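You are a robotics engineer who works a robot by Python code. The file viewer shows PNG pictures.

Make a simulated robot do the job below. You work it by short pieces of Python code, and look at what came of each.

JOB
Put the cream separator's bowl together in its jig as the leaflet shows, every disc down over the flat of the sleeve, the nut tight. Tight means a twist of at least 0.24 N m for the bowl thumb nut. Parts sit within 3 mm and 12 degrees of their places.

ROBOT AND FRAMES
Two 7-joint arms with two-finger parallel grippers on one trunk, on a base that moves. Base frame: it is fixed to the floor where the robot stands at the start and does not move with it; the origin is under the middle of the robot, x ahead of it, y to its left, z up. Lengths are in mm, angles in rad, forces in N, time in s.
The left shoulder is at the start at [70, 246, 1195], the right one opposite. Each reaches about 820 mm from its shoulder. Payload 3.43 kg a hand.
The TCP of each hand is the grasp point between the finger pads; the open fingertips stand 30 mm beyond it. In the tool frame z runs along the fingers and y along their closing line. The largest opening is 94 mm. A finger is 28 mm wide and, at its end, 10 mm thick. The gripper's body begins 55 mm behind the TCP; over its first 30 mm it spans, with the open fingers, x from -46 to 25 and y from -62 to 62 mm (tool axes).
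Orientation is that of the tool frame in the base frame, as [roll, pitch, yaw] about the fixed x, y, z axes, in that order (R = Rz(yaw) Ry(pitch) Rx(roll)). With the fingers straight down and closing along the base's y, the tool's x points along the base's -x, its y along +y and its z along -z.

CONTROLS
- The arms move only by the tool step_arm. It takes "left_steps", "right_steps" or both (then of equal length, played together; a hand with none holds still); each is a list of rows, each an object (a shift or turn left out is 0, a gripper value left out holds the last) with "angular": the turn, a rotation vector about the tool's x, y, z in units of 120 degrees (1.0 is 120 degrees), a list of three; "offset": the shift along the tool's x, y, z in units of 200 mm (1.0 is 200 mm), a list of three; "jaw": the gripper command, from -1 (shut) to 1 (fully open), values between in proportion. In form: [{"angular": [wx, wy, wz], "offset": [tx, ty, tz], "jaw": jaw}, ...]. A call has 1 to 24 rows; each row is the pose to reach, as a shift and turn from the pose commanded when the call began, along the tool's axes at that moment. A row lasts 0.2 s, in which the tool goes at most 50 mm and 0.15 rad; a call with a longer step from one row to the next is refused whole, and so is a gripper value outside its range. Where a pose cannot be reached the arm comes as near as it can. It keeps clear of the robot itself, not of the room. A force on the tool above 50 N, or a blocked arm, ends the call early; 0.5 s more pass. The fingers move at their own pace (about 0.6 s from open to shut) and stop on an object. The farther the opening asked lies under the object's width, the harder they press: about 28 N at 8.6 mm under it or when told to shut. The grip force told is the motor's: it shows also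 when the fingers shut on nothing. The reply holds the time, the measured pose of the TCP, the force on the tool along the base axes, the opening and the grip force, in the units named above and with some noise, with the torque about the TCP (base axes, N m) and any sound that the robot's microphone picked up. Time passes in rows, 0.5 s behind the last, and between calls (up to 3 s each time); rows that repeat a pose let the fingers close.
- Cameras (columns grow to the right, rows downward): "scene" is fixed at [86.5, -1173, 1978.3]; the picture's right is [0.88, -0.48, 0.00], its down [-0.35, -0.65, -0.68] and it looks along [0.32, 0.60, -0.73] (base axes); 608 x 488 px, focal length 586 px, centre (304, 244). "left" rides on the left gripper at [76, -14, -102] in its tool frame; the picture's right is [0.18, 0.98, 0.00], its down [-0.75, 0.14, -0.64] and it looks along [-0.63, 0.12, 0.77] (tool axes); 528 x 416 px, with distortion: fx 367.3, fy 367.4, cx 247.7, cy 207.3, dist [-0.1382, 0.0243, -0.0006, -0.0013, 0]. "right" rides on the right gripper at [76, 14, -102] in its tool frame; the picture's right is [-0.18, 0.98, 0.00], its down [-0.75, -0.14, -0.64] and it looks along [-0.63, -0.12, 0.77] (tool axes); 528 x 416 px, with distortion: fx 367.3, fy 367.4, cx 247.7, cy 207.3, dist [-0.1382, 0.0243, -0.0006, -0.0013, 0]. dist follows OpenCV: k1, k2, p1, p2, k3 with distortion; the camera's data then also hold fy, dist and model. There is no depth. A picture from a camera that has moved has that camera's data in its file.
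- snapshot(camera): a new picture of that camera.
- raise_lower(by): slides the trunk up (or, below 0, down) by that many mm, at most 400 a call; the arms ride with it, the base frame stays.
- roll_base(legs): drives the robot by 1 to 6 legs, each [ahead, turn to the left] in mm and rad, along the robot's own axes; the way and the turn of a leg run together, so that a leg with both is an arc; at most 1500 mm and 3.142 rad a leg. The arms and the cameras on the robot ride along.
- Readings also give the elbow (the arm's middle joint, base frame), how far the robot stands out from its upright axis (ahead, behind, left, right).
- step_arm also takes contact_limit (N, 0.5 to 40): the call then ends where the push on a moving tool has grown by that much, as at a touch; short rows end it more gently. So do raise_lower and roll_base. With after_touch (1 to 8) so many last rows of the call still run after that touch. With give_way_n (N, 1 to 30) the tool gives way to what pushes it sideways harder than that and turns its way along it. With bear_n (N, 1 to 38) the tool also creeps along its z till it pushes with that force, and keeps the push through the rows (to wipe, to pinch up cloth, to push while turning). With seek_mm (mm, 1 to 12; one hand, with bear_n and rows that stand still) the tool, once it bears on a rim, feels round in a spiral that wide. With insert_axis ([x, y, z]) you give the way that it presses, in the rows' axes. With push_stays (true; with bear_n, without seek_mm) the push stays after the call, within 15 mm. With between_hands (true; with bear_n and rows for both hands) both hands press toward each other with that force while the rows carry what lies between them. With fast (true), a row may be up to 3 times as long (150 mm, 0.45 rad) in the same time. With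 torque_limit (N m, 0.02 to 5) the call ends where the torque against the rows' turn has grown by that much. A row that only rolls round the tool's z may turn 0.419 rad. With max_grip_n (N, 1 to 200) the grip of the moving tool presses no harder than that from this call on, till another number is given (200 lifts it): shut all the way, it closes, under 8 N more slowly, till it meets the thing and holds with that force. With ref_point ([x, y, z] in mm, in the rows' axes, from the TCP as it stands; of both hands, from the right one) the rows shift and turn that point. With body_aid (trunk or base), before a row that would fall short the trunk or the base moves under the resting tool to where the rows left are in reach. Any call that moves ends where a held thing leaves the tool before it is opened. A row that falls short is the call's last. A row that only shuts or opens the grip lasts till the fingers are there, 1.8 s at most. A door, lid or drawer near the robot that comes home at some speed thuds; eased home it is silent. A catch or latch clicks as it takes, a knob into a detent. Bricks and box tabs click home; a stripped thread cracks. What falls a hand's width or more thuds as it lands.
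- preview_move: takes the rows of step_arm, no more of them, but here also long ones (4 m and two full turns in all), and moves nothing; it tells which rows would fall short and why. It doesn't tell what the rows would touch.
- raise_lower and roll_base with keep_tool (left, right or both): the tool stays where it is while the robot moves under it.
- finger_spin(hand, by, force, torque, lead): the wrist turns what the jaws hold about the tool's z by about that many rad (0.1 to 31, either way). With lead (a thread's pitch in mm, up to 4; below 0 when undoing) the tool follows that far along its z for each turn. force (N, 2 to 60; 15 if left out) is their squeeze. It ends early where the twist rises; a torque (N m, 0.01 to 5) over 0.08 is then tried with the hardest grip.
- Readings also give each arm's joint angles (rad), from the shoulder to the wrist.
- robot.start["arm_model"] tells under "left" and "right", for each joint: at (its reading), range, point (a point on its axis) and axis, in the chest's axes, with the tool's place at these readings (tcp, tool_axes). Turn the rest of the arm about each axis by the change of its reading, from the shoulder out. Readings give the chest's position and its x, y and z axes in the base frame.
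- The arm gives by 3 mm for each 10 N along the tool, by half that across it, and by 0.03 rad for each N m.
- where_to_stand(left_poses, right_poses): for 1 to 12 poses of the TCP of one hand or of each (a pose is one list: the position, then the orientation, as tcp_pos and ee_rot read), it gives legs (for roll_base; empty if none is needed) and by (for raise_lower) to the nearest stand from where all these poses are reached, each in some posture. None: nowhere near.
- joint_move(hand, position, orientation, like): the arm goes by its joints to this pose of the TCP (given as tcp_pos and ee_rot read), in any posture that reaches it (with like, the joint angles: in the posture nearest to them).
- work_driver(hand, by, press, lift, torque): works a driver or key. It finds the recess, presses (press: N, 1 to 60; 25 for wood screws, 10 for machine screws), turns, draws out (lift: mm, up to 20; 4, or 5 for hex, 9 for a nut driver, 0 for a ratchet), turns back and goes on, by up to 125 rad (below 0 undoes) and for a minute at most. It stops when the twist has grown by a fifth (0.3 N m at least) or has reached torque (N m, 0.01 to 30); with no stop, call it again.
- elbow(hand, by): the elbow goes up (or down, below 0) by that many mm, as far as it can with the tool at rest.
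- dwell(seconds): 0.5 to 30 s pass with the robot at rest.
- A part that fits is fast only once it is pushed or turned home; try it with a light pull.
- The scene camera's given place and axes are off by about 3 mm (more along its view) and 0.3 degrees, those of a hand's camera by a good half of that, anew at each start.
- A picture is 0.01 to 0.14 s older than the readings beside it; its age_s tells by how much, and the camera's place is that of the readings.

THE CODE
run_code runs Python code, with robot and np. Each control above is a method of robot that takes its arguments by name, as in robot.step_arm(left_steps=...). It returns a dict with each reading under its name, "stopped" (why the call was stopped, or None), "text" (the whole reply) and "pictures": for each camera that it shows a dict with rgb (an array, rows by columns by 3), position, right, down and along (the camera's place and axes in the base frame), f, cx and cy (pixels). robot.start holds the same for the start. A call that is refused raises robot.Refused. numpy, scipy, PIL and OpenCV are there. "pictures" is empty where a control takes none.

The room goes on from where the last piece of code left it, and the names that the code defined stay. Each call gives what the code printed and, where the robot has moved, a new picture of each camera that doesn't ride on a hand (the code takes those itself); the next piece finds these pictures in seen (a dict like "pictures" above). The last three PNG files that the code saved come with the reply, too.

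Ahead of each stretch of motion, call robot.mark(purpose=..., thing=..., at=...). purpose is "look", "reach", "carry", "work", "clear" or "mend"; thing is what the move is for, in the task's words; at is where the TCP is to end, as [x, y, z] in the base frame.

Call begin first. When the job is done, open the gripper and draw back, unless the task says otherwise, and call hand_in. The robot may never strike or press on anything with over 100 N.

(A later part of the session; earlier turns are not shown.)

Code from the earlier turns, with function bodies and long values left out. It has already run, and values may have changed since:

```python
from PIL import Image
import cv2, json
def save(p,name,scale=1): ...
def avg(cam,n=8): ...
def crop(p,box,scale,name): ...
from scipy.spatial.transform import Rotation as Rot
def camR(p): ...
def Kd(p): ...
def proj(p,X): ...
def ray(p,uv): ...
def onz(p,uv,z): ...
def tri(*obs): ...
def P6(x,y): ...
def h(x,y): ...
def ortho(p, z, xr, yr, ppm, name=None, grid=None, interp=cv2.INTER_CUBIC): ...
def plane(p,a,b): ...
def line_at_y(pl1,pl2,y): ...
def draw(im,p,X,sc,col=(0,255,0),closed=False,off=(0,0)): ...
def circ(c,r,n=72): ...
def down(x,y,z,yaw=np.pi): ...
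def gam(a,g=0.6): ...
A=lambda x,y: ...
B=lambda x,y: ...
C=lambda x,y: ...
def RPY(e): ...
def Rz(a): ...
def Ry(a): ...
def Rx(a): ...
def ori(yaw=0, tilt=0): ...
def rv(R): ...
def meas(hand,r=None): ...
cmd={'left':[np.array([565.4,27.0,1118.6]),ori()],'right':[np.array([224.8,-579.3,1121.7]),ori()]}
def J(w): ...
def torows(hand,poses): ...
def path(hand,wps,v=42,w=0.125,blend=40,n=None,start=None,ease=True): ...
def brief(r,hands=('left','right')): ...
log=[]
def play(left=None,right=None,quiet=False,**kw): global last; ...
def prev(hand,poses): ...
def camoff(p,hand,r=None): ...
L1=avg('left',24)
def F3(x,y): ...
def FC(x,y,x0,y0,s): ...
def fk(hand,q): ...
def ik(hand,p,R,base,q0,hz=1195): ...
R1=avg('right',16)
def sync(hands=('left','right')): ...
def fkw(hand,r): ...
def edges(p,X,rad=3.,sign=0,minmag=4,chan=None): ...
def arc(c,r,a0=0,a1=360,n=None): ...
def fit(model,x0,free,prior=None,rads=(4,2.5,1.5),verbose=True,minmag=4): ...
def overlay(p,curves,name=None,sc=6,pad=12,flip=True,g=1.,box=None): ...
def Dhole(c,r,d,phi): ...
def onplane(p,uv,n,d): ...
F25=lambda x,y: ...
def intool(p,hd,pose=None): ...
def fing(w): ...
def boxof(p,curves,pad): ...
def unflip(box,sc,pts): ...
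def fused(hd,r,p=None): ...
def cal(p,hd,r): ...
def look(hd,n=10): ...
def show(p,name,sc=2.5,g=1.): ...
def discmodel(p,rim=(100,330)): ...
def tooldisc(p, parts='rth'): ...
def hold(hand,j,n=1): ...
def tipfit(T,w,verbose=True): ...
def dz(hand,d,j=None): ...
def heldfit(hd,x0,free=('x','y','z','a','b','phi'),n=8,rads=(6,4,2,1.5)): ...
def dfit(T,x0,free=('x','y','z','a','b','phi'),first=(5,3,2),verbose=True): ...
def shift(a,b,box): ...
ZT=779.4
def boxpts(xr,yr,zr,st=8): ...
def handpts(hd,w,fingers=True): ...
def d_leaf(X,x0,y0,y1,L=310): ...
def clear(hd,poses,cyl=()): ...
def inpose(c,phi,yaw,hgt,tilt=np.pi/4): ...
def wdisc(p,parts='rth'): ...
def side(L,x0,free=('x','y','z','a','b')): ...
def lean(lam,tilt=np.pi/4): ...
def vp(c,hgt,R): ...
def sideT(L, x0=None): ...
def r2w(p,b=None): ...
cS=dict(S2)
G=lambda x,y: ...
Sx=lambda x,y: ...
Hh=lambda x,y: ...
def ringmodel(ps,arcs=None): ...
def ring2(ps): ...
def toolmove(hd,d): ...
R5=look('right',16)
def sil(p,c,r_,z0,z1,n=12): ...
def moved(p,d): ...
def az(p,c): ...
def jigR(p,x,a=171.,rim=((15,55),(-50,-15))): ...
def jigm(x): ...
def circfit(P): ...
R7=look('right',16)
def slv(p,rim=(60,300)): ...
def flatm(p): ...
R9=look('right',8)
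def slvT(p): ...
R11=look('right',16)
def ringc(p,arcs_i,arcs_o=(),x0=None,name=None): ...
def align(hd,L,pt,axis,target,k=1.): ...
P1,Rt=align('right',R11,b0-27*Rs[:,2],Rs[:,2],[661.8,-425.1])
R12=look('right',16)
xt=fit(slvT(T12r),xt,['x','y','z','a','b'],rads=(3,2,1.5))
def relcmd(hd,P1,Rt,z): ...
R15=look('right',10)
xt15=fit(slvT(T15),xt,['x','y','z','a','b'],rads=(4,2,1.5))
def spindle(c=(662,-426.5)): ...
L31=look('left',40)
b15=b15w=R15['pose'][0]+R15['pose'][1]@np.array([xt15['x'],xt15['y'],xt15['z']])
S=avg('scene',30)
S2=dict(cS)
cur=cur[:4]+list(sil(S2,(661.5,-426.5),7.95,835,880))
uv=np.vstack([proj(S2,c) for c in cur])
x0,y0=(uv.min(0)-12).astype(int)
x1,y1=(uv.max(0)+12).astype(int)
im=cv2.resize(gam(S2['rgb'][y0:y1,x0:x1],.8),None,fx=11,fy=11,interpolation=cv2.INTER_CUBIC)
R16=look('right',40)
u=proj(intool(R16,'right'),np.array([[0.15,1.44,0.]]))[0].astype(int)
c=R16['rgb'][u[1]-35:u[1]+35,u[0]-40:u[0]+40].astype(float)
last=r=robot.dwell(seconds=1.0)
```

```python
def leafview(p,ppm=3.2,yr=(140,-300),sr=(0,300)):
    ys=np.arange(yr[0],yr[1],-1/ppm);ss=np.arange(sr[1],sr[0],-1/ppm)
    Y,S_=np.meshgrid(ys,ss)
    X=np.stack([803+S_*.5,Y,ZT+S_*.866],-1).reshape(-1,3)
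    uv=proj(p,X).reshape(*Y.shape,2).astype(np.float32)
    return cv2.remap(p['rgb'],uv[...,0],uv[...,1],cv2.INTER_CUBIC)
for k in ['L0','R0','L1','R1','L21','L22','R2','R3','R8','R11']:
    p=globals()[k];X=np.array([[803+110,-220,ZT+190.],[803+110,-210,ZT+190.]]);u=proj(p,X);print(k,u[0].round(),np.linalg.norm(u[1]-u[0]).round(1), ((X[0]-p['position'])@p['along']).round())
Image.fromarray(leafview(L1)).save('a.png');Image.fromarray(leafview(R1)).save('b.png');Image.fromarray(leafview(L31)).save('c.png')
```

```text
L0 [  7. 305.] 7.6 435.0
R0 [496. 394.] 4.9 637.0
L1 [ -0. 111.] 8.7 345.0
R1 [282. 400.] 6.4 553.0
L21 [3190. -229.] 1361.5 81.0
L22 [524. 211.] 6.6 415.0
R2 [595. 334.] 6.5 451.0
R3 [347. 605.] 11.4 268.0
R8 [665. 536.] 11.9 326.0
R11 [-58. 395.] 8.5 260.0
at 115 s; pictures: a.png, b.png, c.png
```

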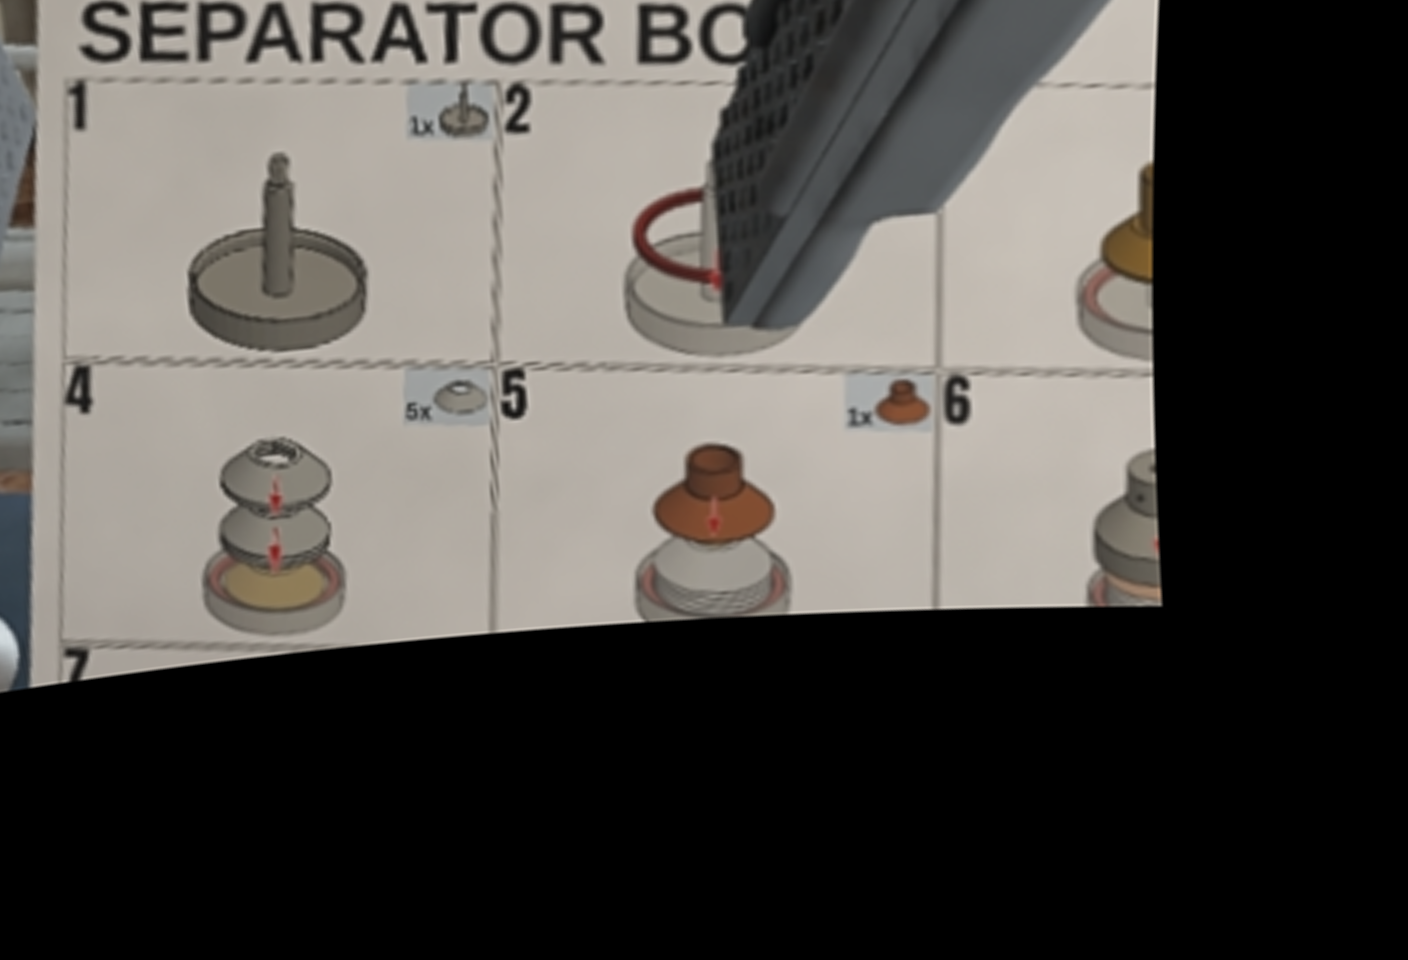

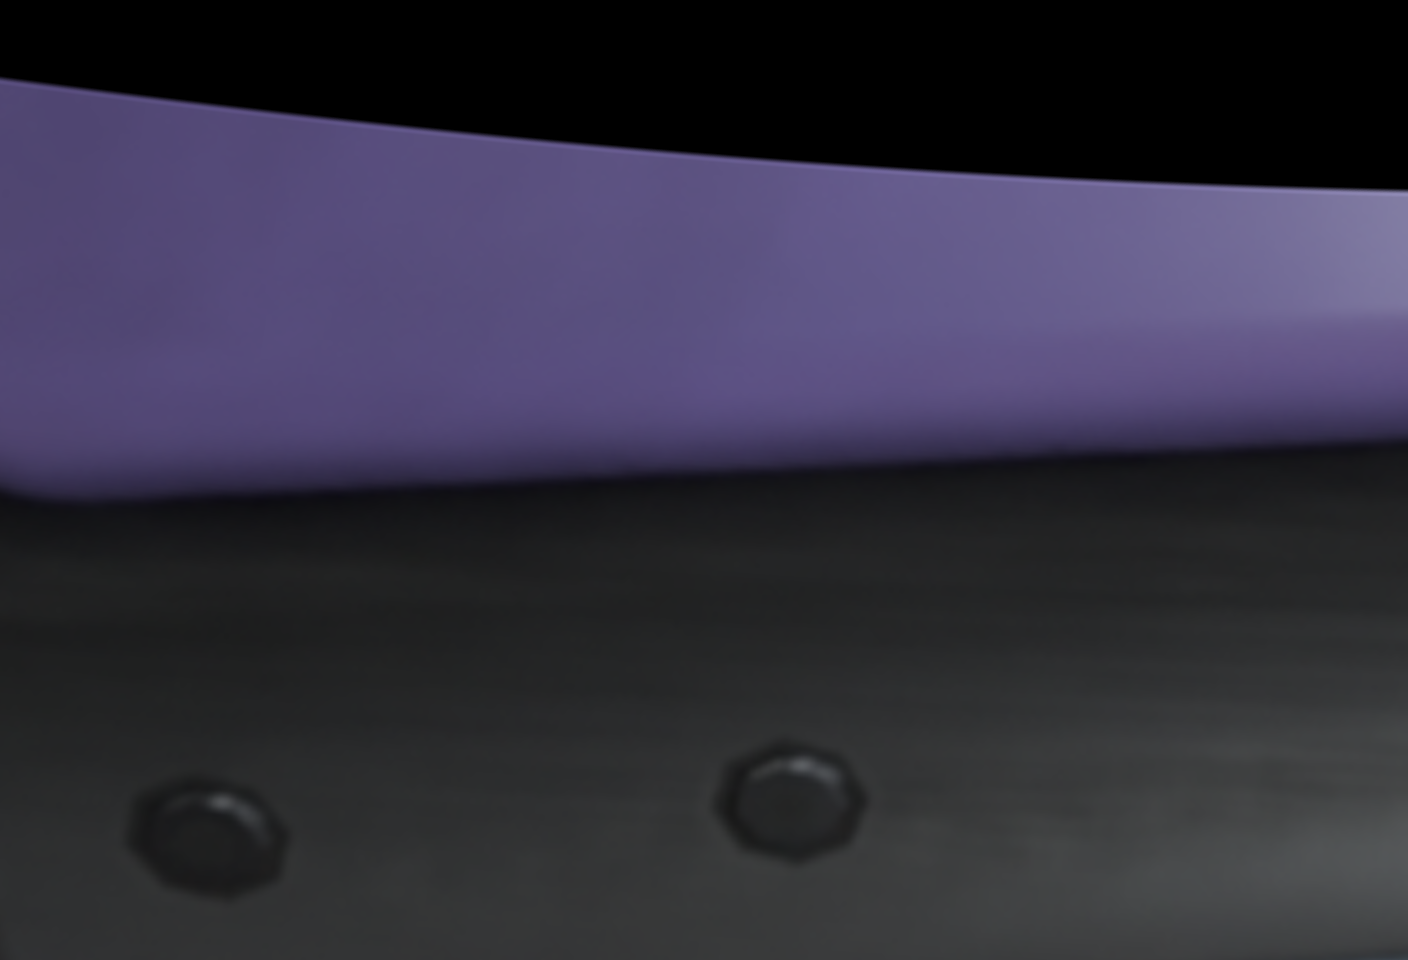

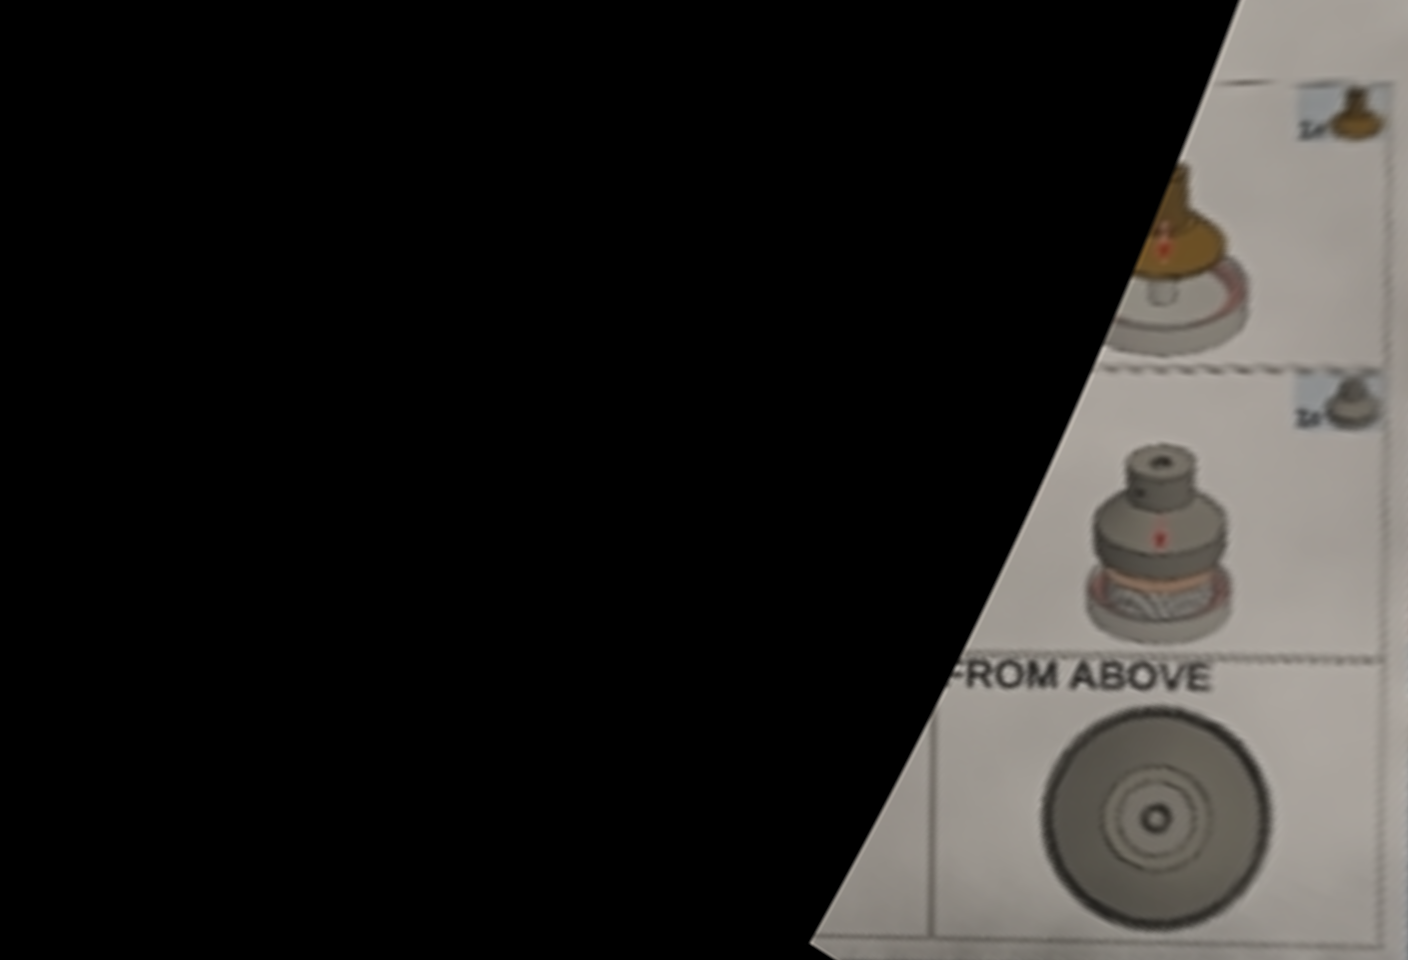

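```python
robot.mark(purpose='mend',thing='brass sleeve',at=[656,-425,944])
Pm,Rm=R15['pose']
cmd['right']=[Pm+[-.45,-.45,-4.5],Rt.copy()]
bt=np.array([0.4,1.65,53.6])
Rtl=Ry(np.radians(-6))@Rt
Pa=np.array([660.8,-425.9,889.5])-Rt@bt
Pb=np.array([660.5,-425.7,890.3])-Rtl@bt
print(cmd['right'][0],Pa,Pb)
q=path('right',[(Pa,Rt,None),(Pb,Rtl,None)],v=4,w=.04,blend=3)
q=[(p,R,None) for p,R,j in q]
r=play(right=q)
def slvstate(name=None):
    L=look('right',10)
    c=ringc(L,[(195,245),(315,365)],[(195,240),(320,365)])
    x=fit(slvT(intool(L,'right')),xt15,['x','y','z','a','b'],rads=(3,2,1.5));Pn,Rn=L['pose']
    b=Pn+Rn@np.array([x['x'],x['y'],x['z']]); Rs=Rn@Rx(np.radians(x['a']))@Ry(np.radians(x['b']))
    print('base',b,'down axis',Rs[:,2]*1000,'off',b[:2]-c)
    if name: show(L,name,2,.8)
    return L,b,Rs,c
R17,b17,Rs17,c17=slvstate('a.png')
```

```text
[ 660.23 -427.58  935.82] [ 661.73 -425.48  943.12] [ 655.82 -425.28  943.72]
right tcp [ 656.2 -426.2  945. ] cmd [ 655.82 -425.28  943.72] yaw 1.747 z [ 113.   16. -993.] F [-1.2, -0.5, -1.1] T [0.01, -0.02, 0.03] w 24.5 g 27.9
t 116.2 stopped: None ["right joints allow a turn about the tool's z of: [3.316, -2.618]"]
right fused-cmd [-0.03 -0.36  1.41] [9.62 2.71 2.1 ]
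{'x': 661.52, 'y': -425.81} rms 0.41 n 85
{'x': 0.22, 'y': 1.39, 'z': 53.29, 'a': -0.13, 'b': 0.39} rms 0.43 n 100
base [ 660.51 -425.31  892.03] down axis [ 112.52    7.6  -993.62] off [-1.01  0.5 ]
at 116 s; pictures: scene, a.png
```

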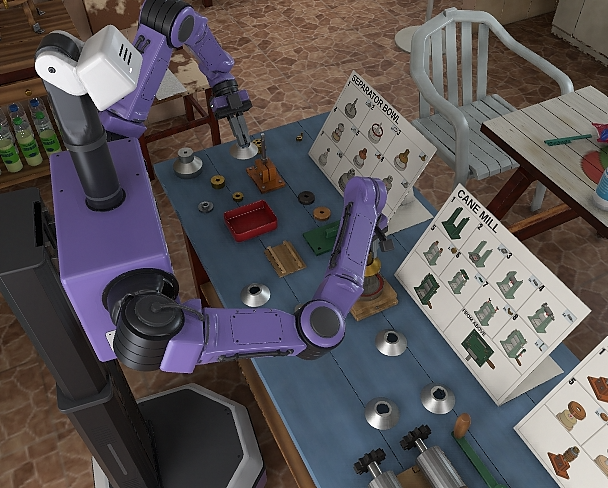

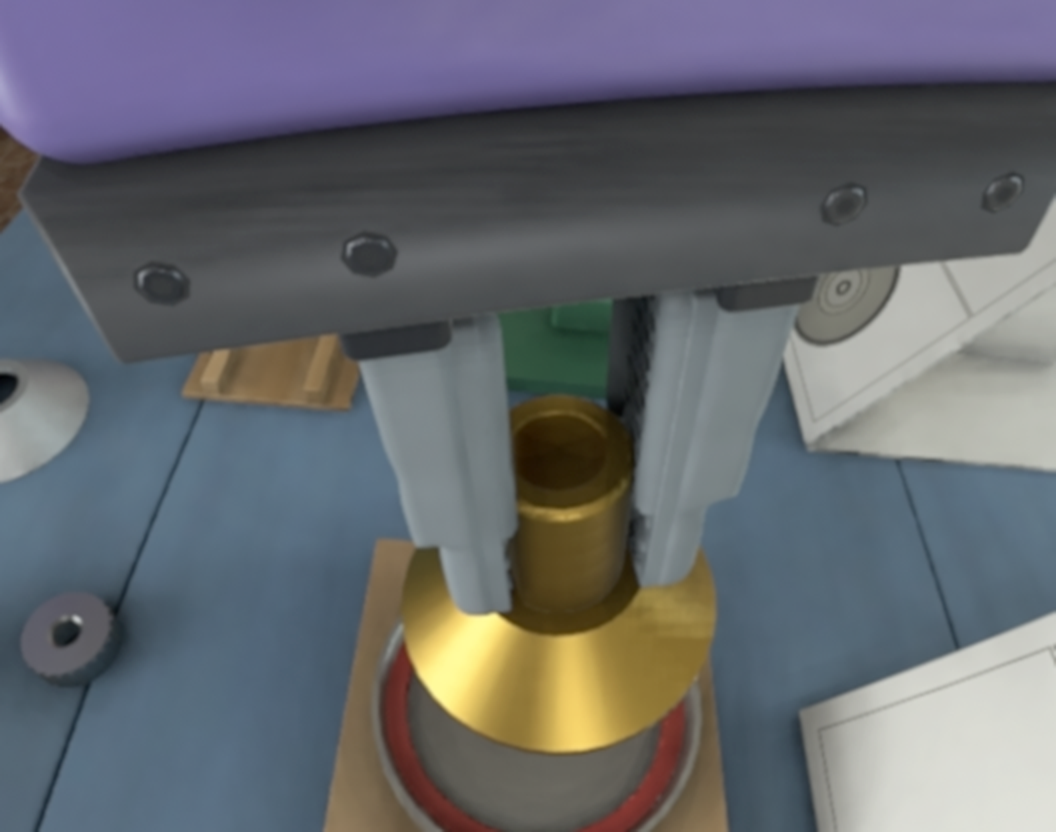

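```python
robot.mark(purpose='carry',thing='brass sleeve',at=[658.5,-426,936])
P0,R0_=cmd['right']
q=[(P0+[0,-.4,0],R0_,None)]*3+[(P0+[3.2*(i+1)/9,-.4,0],R0_,None) for i in range(9)]
r=play(right=q,bear_n=2,insert_axis=(R0_.T@np.array([0,0,-1.])).tolist())
R18,b18,Rs18,c18=slvstate('a.png')
```

```text
right tcp [ 657.9 -426.2  940.6] cmd [ 659.02 -425.68  943.72] yaw 1.745 z [ 106.   16. -994.] F [-3.6, 0.1, 0.3] T [-0.01, 0.23, 0.01] w 24.5 g 27.5
t 118.7 stopped: None ["right joints allow a turn about the tool's z of: [3.316, -2.618]"]
right fused-cmd [-1.86 -0.59 -3.23] [9.28 9.59 1.85]
{'x': 662.16, 'y': -425.99} rms 0.41 n 84
{'x': 0.21, 'y': 1.42, 'z': 53.2, 'a': -0.09, 'b': 0.33} rms 0.50 n 94
base [ 661.48 -425.97  887.44] down axis [ 106.14    8.35 -994.32] off [-0.68  0.03]
at 119 s; pictures: scene, a.png
```

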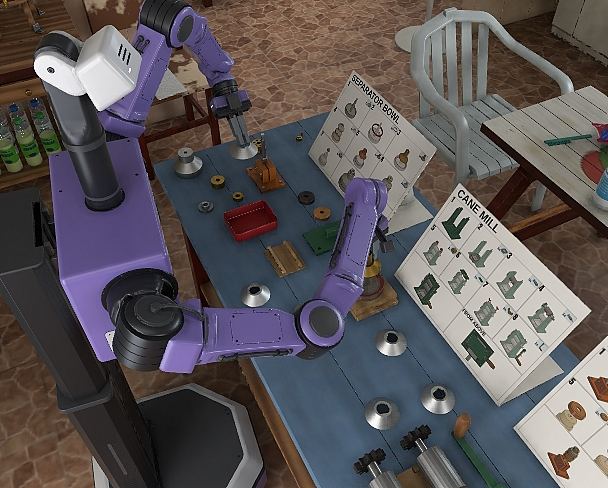

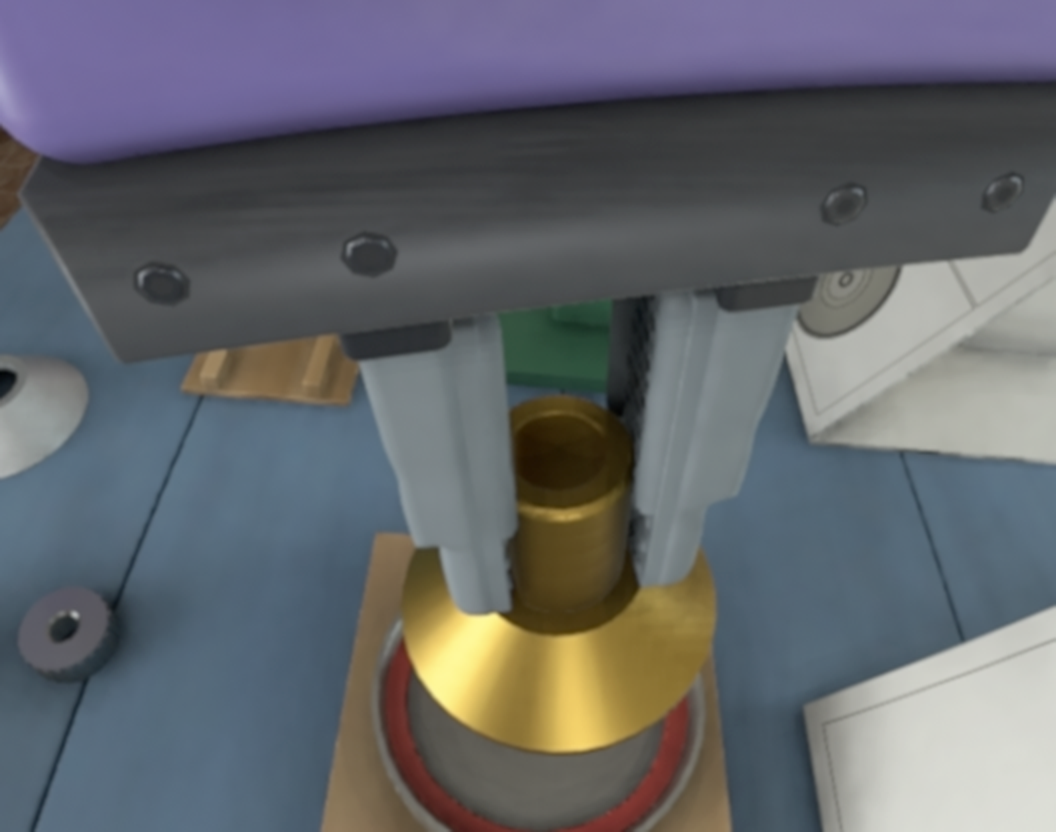

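```python
robot.mark(purpose='carry',thing='brass sleeve',at=[661,-425.6,900])
P0,R0_=cmd['right']; P0=P0.copy(); P0[2]=939.5; cmd['right'][0]=P0
bt=np.array([0.2,1.42,53.2]); b0=P0+R0_@bt
q=[]
for i in range(10):
    s=min(1,(i+1)/4); u=np.clip((i-2)/7,0,1)
    R=Ry(np.radians(6.2*u))@R0_; q.append((b0+[-3.2*s,0,0]-R@bt,R,None))
r=play(right=q,bear_n=4,insert_axis=(R0_.T@np.array([0,0,-1.])).tolist())
R19,b19,Rs19,c19=slvstate('a.png')
```

```text
right tcp [ 661.9 -426.3  940.2] cmd [ 661.57 -425.68  939.71] yaw 1.744 z [   21.    14. -1000.] F [2.4, -0.8, 2.7] T [-0.04, -0.15, -0.05] w 24.5 g 27.7
t 121.2 stopped: None ["right joints allow a turn about the tool's z of: [4.014, -2.618]"]
right fused-cmd [-0.12 -0.34  0.94] [  7.42 -10.49  -0.51]
{'x': 661.76, 'y': -426.02} rms 0.42 n 89
{'x': 0.15, 'y': 1.47, 'z': 53.44, 'a': -0.25, 'b': 0.39} rms 0.26 n 93
base [ 661.03 -425.77  887.19] down axis [  15.63    4.9  -999.87] off [-0.73  0.25]
at 121 s; pictures: scene, a.png
```

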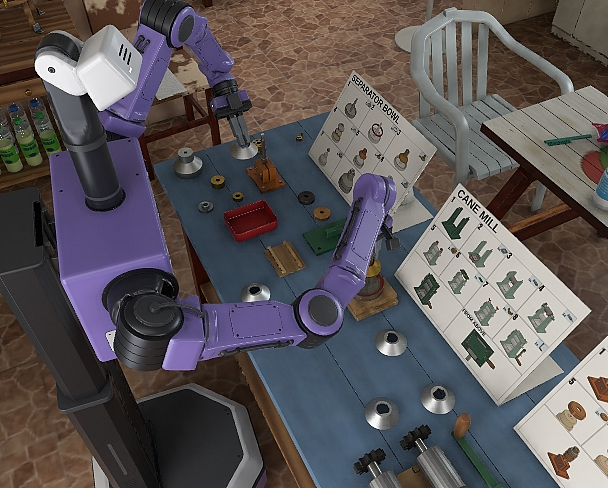

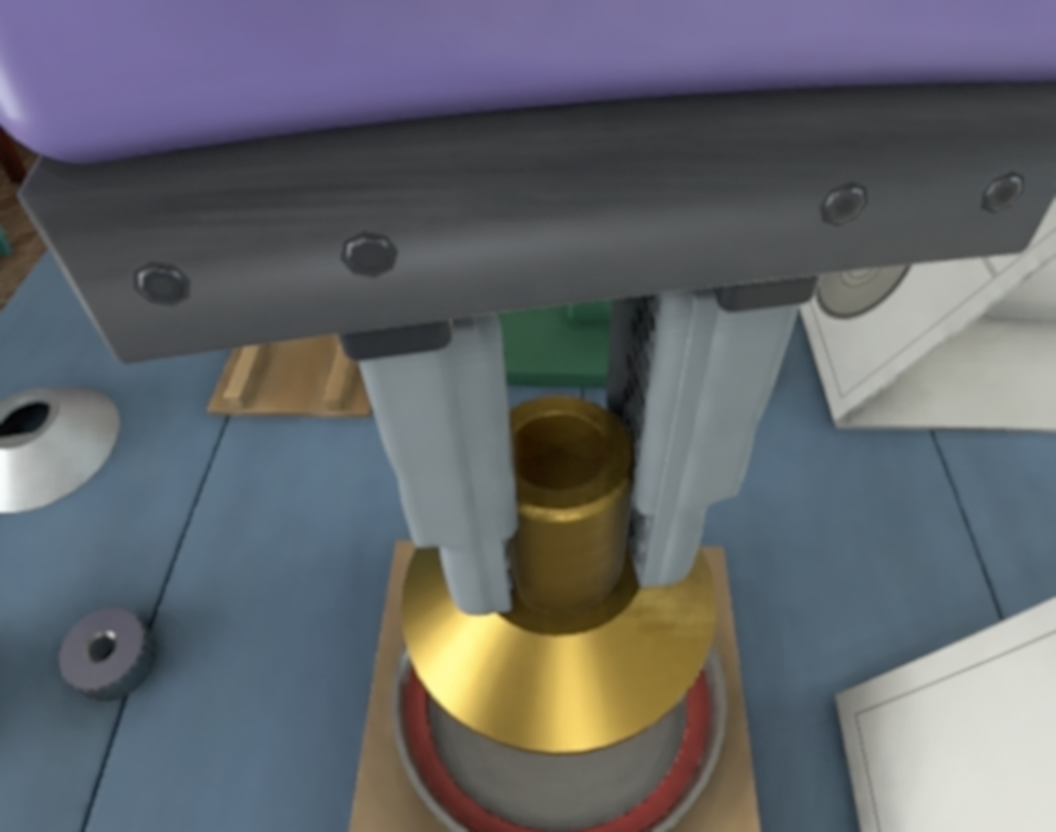

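```python
robot.mark(purpose='work',thing='brass sleeve',at=[662,-426,900])
P0,R0_=cmd['right']; R0_=Rot.from_rotvec([.008,0,0]).as_matrix()@R0_; cmd['right']=[P0,R0_]
bt=np.array([0.15,1.47,53.4]); at_=Rx(np.radians(-.25))@Ry(np.radians(.39))@np.array([0,0,1.])
b0=P0+R0_@bt; a0=R0_@at_; print(b0,a0*1000)
dR=np.cross(a0,[0,0,-1.])
q=[]
for i in range(14):
    s=min(1,(i+1)/3)
    R=Rz(-.075*(i+1))@Rot.from_rotvec(dR*s).as_matrix()@R0_; q.append((b0+[1.1*s,-.3*s,0]-R@bt,R,None))
r=play(right=q,bear_n=3,insert_axis=at_.tolist())
def slvstate(name=None,yaw=None):
    L=look('right',10);Pn,Rn=L['pose'];yw=np.degrees(np.arctan2(-Rn[0,1],Rn[1,1]))-100
    x=fit(slvT(intool(L,'right')),xt15,['x','y','z','a','b'],rads=(3,2,1.5))
    c=ringc(L,[(195+yw,245+yw),(315+yw,365+yw)],[(195+yw,240+yw),(320+yw,365+yw)])
    b=Pn+Rn@np.array([x['x'],x['y'],x['z']]); Rs=Rn@Rx(np.radians(x['a']))@Ry(np.radians(x['b']))
    print('base',b,'down axis',Rs[:,2]*1000,'off',b[:2]-c)
    if name: show(L,name,2,.8)
    return L,b,Rs,c
R20,b20,Rs20,c20=slvstate('a.png')
```

```text
[ 660.59 -425.4   886.3 ] [   5.11    5.45 -999.97]
right tcp [ 662.7 -427.4  940. ] cmd [ 662.32 -426.78  939.71] yaw 0.696 z [   13.     1. -1000.] F [1.2, 1.8, 1.6] T [0.11, -0.06, 0.04] w 24.5 g 28.0
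t 124.5 stopped: None ["right joints allow a turn about the tool's z of: [2.443, -3.665]"]
right fused-cmd [ 0.14 -0.39  1.  ] [-1.68 -3.27  0.94]
{'x': 0.13, 'y': 1.31, 'z': 53.59, 'a': -0.15, 'b': 0.53} rms 0.38 n 109
{'x': 663.03, 'y': -426.47} rms 0.40 n 91
base [ 662.12 -426.28  887.11] down axis [   2.5    -4.61 -999.99] off [-0.91  0.19]
at 124 s; pictures: scene, a.png
```

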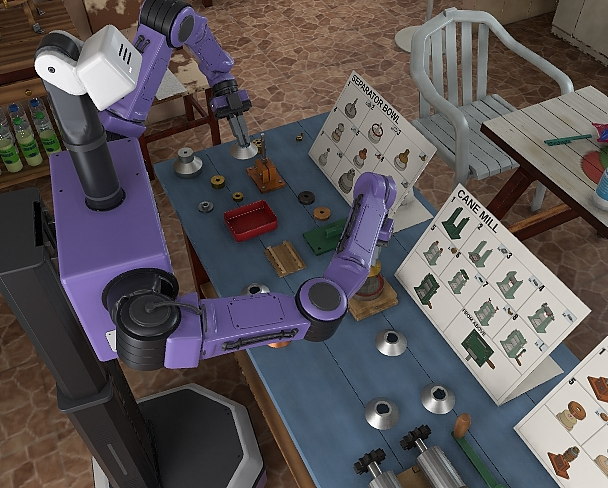

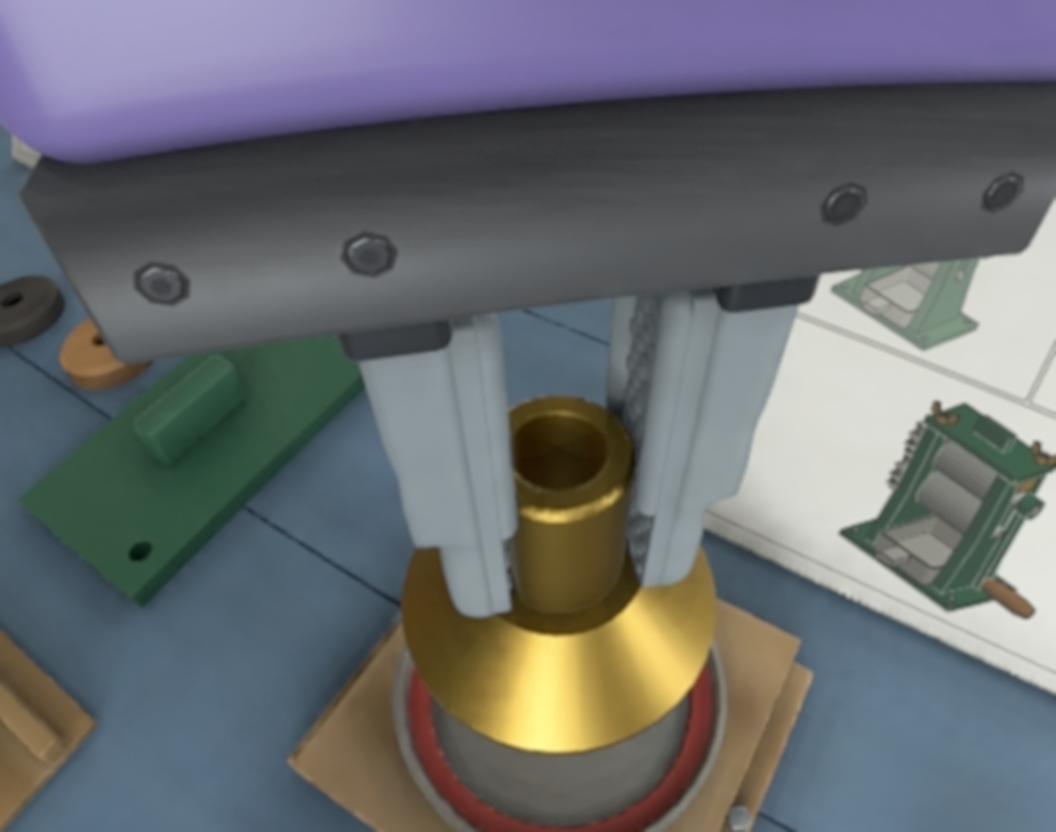

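```python
robot.mark(purpose='work',thing='brass sleeve',at=[662.5,-426.5,873.5])
P0,R0_=cmd['right']
q=[(P0+np.array([.4,.7,0])*min(1,(i+1)/2),R0_,None) for i in range(10)]
r=play(right=q,bear_n=14,insert_axis=at_.tolist())
print(r.get('right_mean force'))
R21,b21,Rs21,c21=slvstate('a.png')
```

```text
right tcp [ 662.6 -427.4  939.7] cmd [ 662.72 -426.08  939.71] yaw 0.696 z [   14.     2. -1000.] F [0.6, -1.4, 12.4] T [0.02, 0.03, 0.0] w 24.5 g 28.3
t 126.6 stopped: None ["right joints allow a turn about the tool's z of: [2.443, -3.665]"]
[0.25, -0.83, 12.27]
right fused-cmd [-0.08 -0.98  1.11] [-0.48 -4.92  0.72]
{'x': 0.1, 'y': 1.31, 'z': 53.62, 'a': -0.2, 'b': 0.53} rms 0.31 n 110
{'x': 663.21, 'y': -426.37} rms 0.34 n 90
base [ 662.41 -426.09  887.19] down axis [   3.58   -2.75 -999.99] off [-0.8   0.27]
at 127 s; pictures: scene, a.png
```

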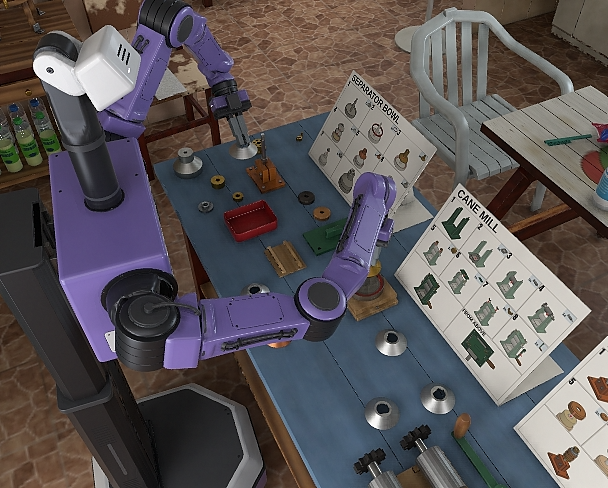

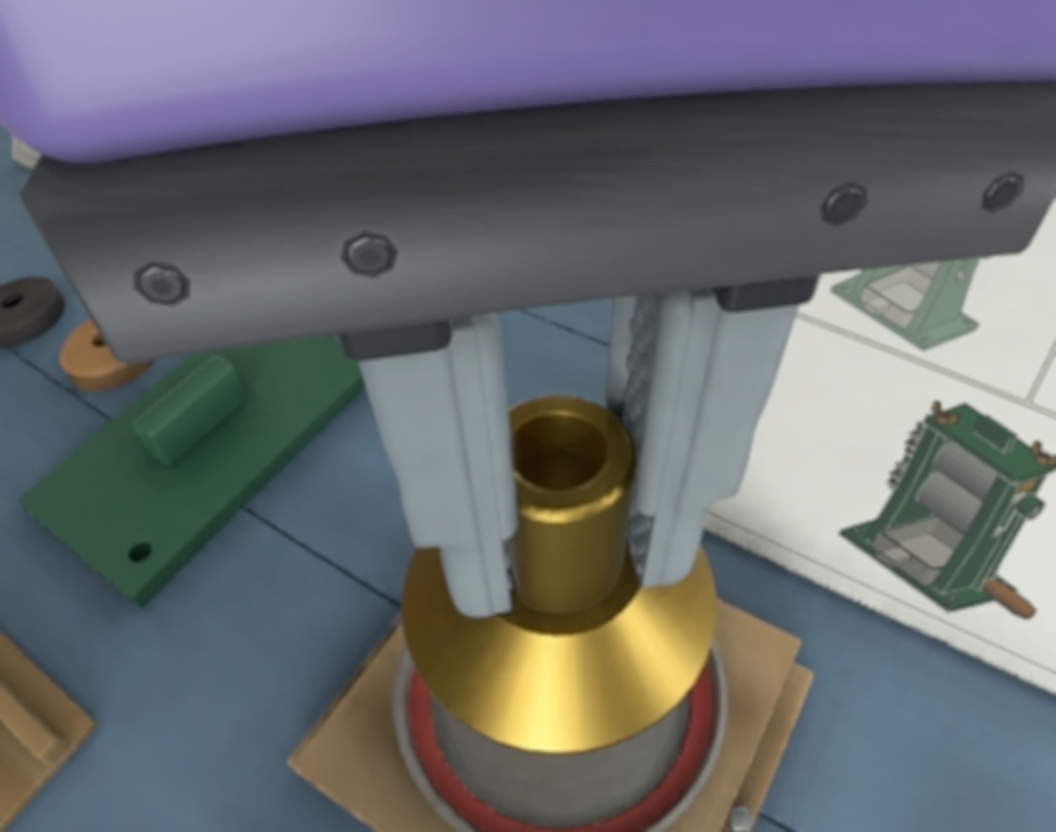

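```python
tiles=[]
for k in ['L21','L22','R1','R2','R0','L2']:
    p=globals()[k];uv=np.vstack([proj(p,c) for c in spindle()]);x0,y0=np.maximum(0,(uv.min(0)-10)).astype(int);x1,y1=(uv.max(0)+10).astype(int)
    c=p['rgb'][y0:y1,x0:x1]
    if c.size==0: continue
    s=760/max(c.shape[:2]);im=cv2.resize(gam(c,.8),None,fx=s,fy=s,interpolation=cv2.INTER_CUBIC)[::-1,::-1]
    t=np.zeros((765,min(im.shape[1],420),3),np.uint8);w=t.shape[1];o=(im.shape[1]-w)//2;t[:im.shape[0]]=im[:,o:o+w];cv2.putText(t,k,(5,30),0,1,(0,255,0),2);tiles.append(t)
Image.fromarray(np.hstack(tiles)).save('a.png')
show(R9,'b.png',2,.8)
c=R5['rgb'];u=proj(R5,np.array([[661.8,-425.7,889.]]))[0].astype(int)
Image.fromarray(cv2.resize(gam(c[u[1]-35:u[1]+45,u[0]-40:u[0]+40],.8),None,fx=13,fy=13,interpolation=cv2.INTER_CUBIC)[::-1,::-1].copy()).save('c.png')
```

```text
at 127 s; pictures: b.png, c.png
```

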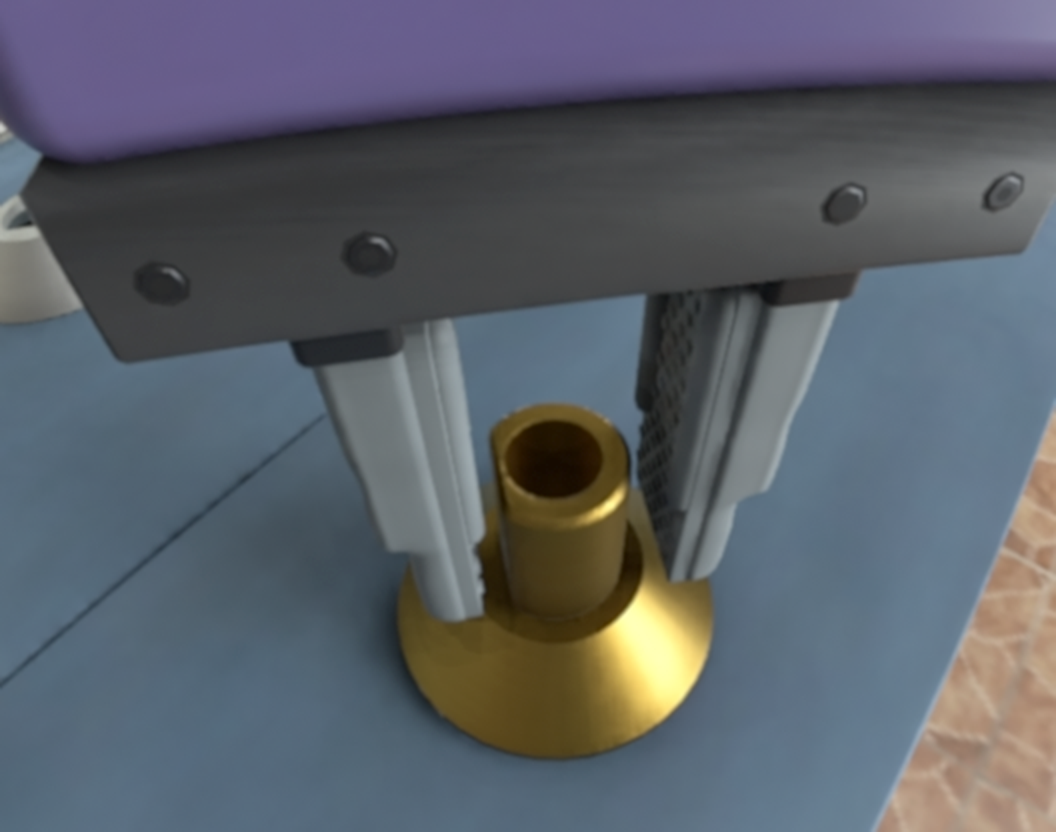

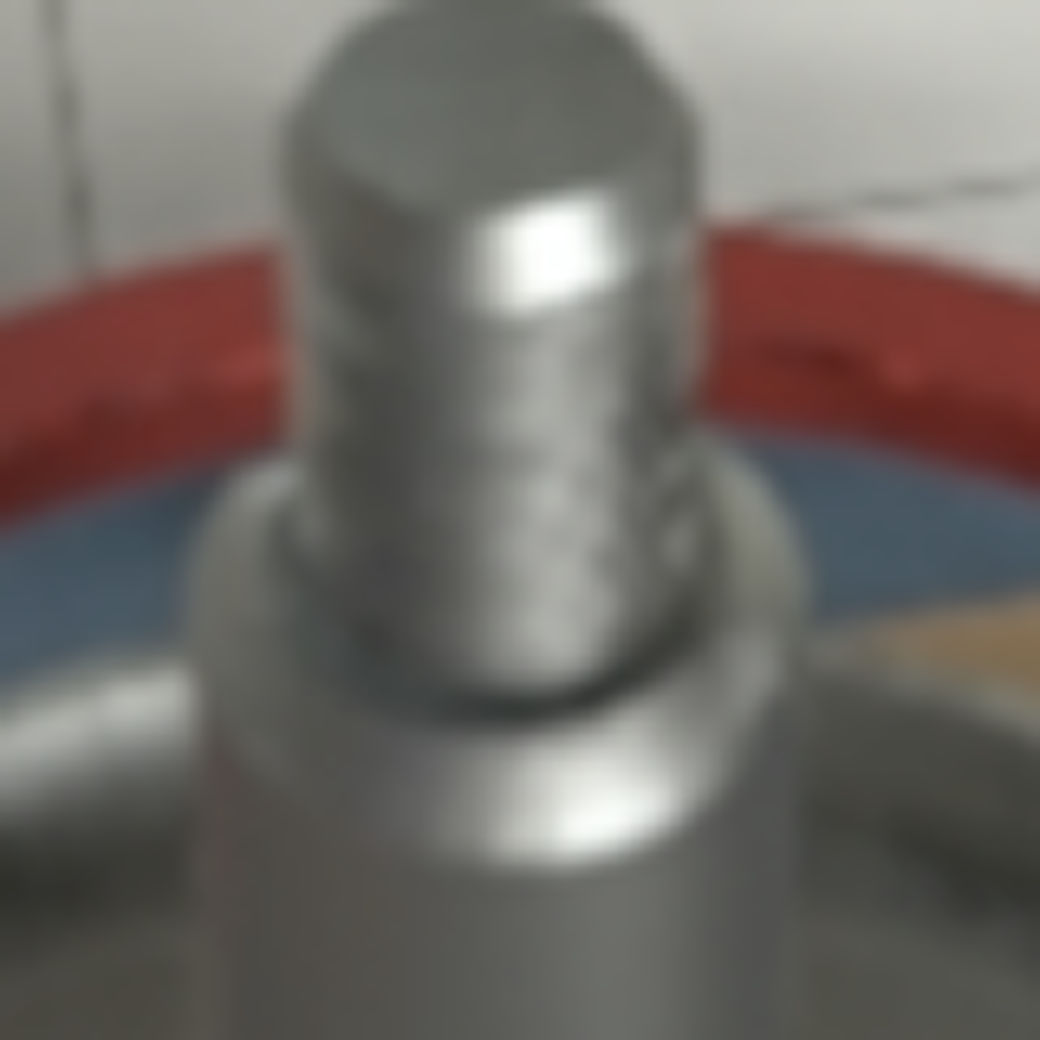

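```python
print(len(tiles),[t.shape for t in tiles])
Image.fromarray(np.hstack(tiles)).save('d.png')
# shank radius, from silhouettes in R5/R7
for p in (R5,R7):
    def m(x): 
        s=sil(p,(x['x'],x['y']),x['r'],868,884); return [(p,s[0],dict(minmag=3)),(p,s[1],dict(minmag=3))]
    fit(m,dict(x=661.9,y=-425.7,r=7.9),['y','r'],rads=(4,2.5,2))
    def m2(x): return [(p,arc((661.9,x['y'],x['z']),x['r'],150,215,20),dict(minmag=3))]
    fit(m2,dict(y=-425.7,z=886.5,r=7.9),['z'],rads=(3,2))
T9=intool(R9,'right')
u=proj(T9,np.array([[0.5,1.5,0.]]))[0].astype(int)
c=R9['rgb'][u[1]-35:u[1]+40,u[0]-45:u[0]+45]
Image.fromarray(cv2.resize(gam(c,.6),None,fx=12,fy=12,interpolation=cv2.INTER_CUBIC)[::-1,::-1].copy()).save('e.png')
```

```text
6 [(765, 296, 3), (765, 358, 3), (765, 420, 3), (765, 420, 3), (765, 420, 3), (765, 420, 3)]
{'y': -425.51, 'r': 8.01} rms 0.65 n 11
{'z': 887.4} rms 0.25 n 20
{'y': -426.37, 'r': 8.0} rms 0.51 n 23
{'z': 886.8} rms 0.59 n 19
at 127 s; pictures: e.png
```

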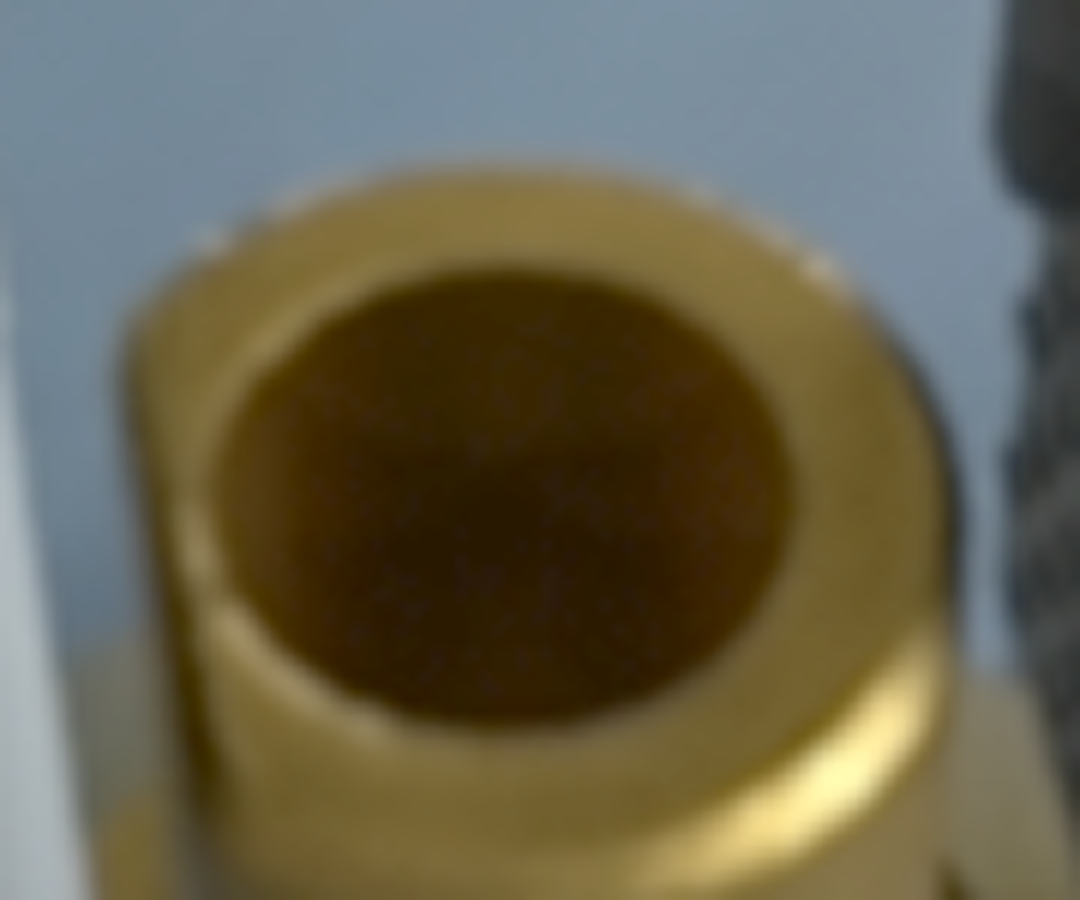

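```python
Image.fromarray(np.hstack(tiles[:3])).save('a.png');Image.fromarray(np.hstack(tiles[3:])).save('b.png')
print(log[-1]['text'])
```

```text
time_s: 126.6
left_tcp_pos: [538.0, 17.9, 1035.0]
left_ee_rot: [-3.137, 0.784, 1.574]
left_force: [0.1, 0.8, 0.9]
left_mean force: [0.14, -0.39, 0.03]
left_ft_torque: [-0.01, 0.03, 0.02]
left_width: 6.1
left_grasp_force: 0.0
left_joint angles: [2.519, 0.288, -0.764, 1.833, 1.33, -1.669, -2.22]
left_elbow: [385.1, -29.1, 1405.1]
right_tcp_pos: [662.6, -427.4, 939.7]
right_ee_rot: [-3.134, 0.012, -2.446]
right_force: [0.6, -1.4, 12.4]
right_mean force: [0.25, -0.83, 12.27]
right_ft_torque: [0.02, 0.03, 0.0]
right_width: 24.5
right_grasp_force: 28.3
right_joint angles: [1.34, 0.124, 1.733, 1.072, -1.23, -1.904, 0.691]
right_elbow: [403.7, -639.8, 1136.1]
right joints allow a turn about the tool's z of: [2.443, -3.665]
trunk travel left (down, up): [-778.0, 62.0]
robot x, y, heading: [88.5, -337.3, -0.157]
stands out: [631.0, 272.0, 607.0, 325.0]
chest position: [90.1, -335.5, 1198.4]
chest axes: [[0.9881, -0.1538, 0.0013], [0.1538, 0.9881, 0.0], [-0.0013, 0.0002, 1.0]]
at 127 s; pictures: a.png, b.png
```

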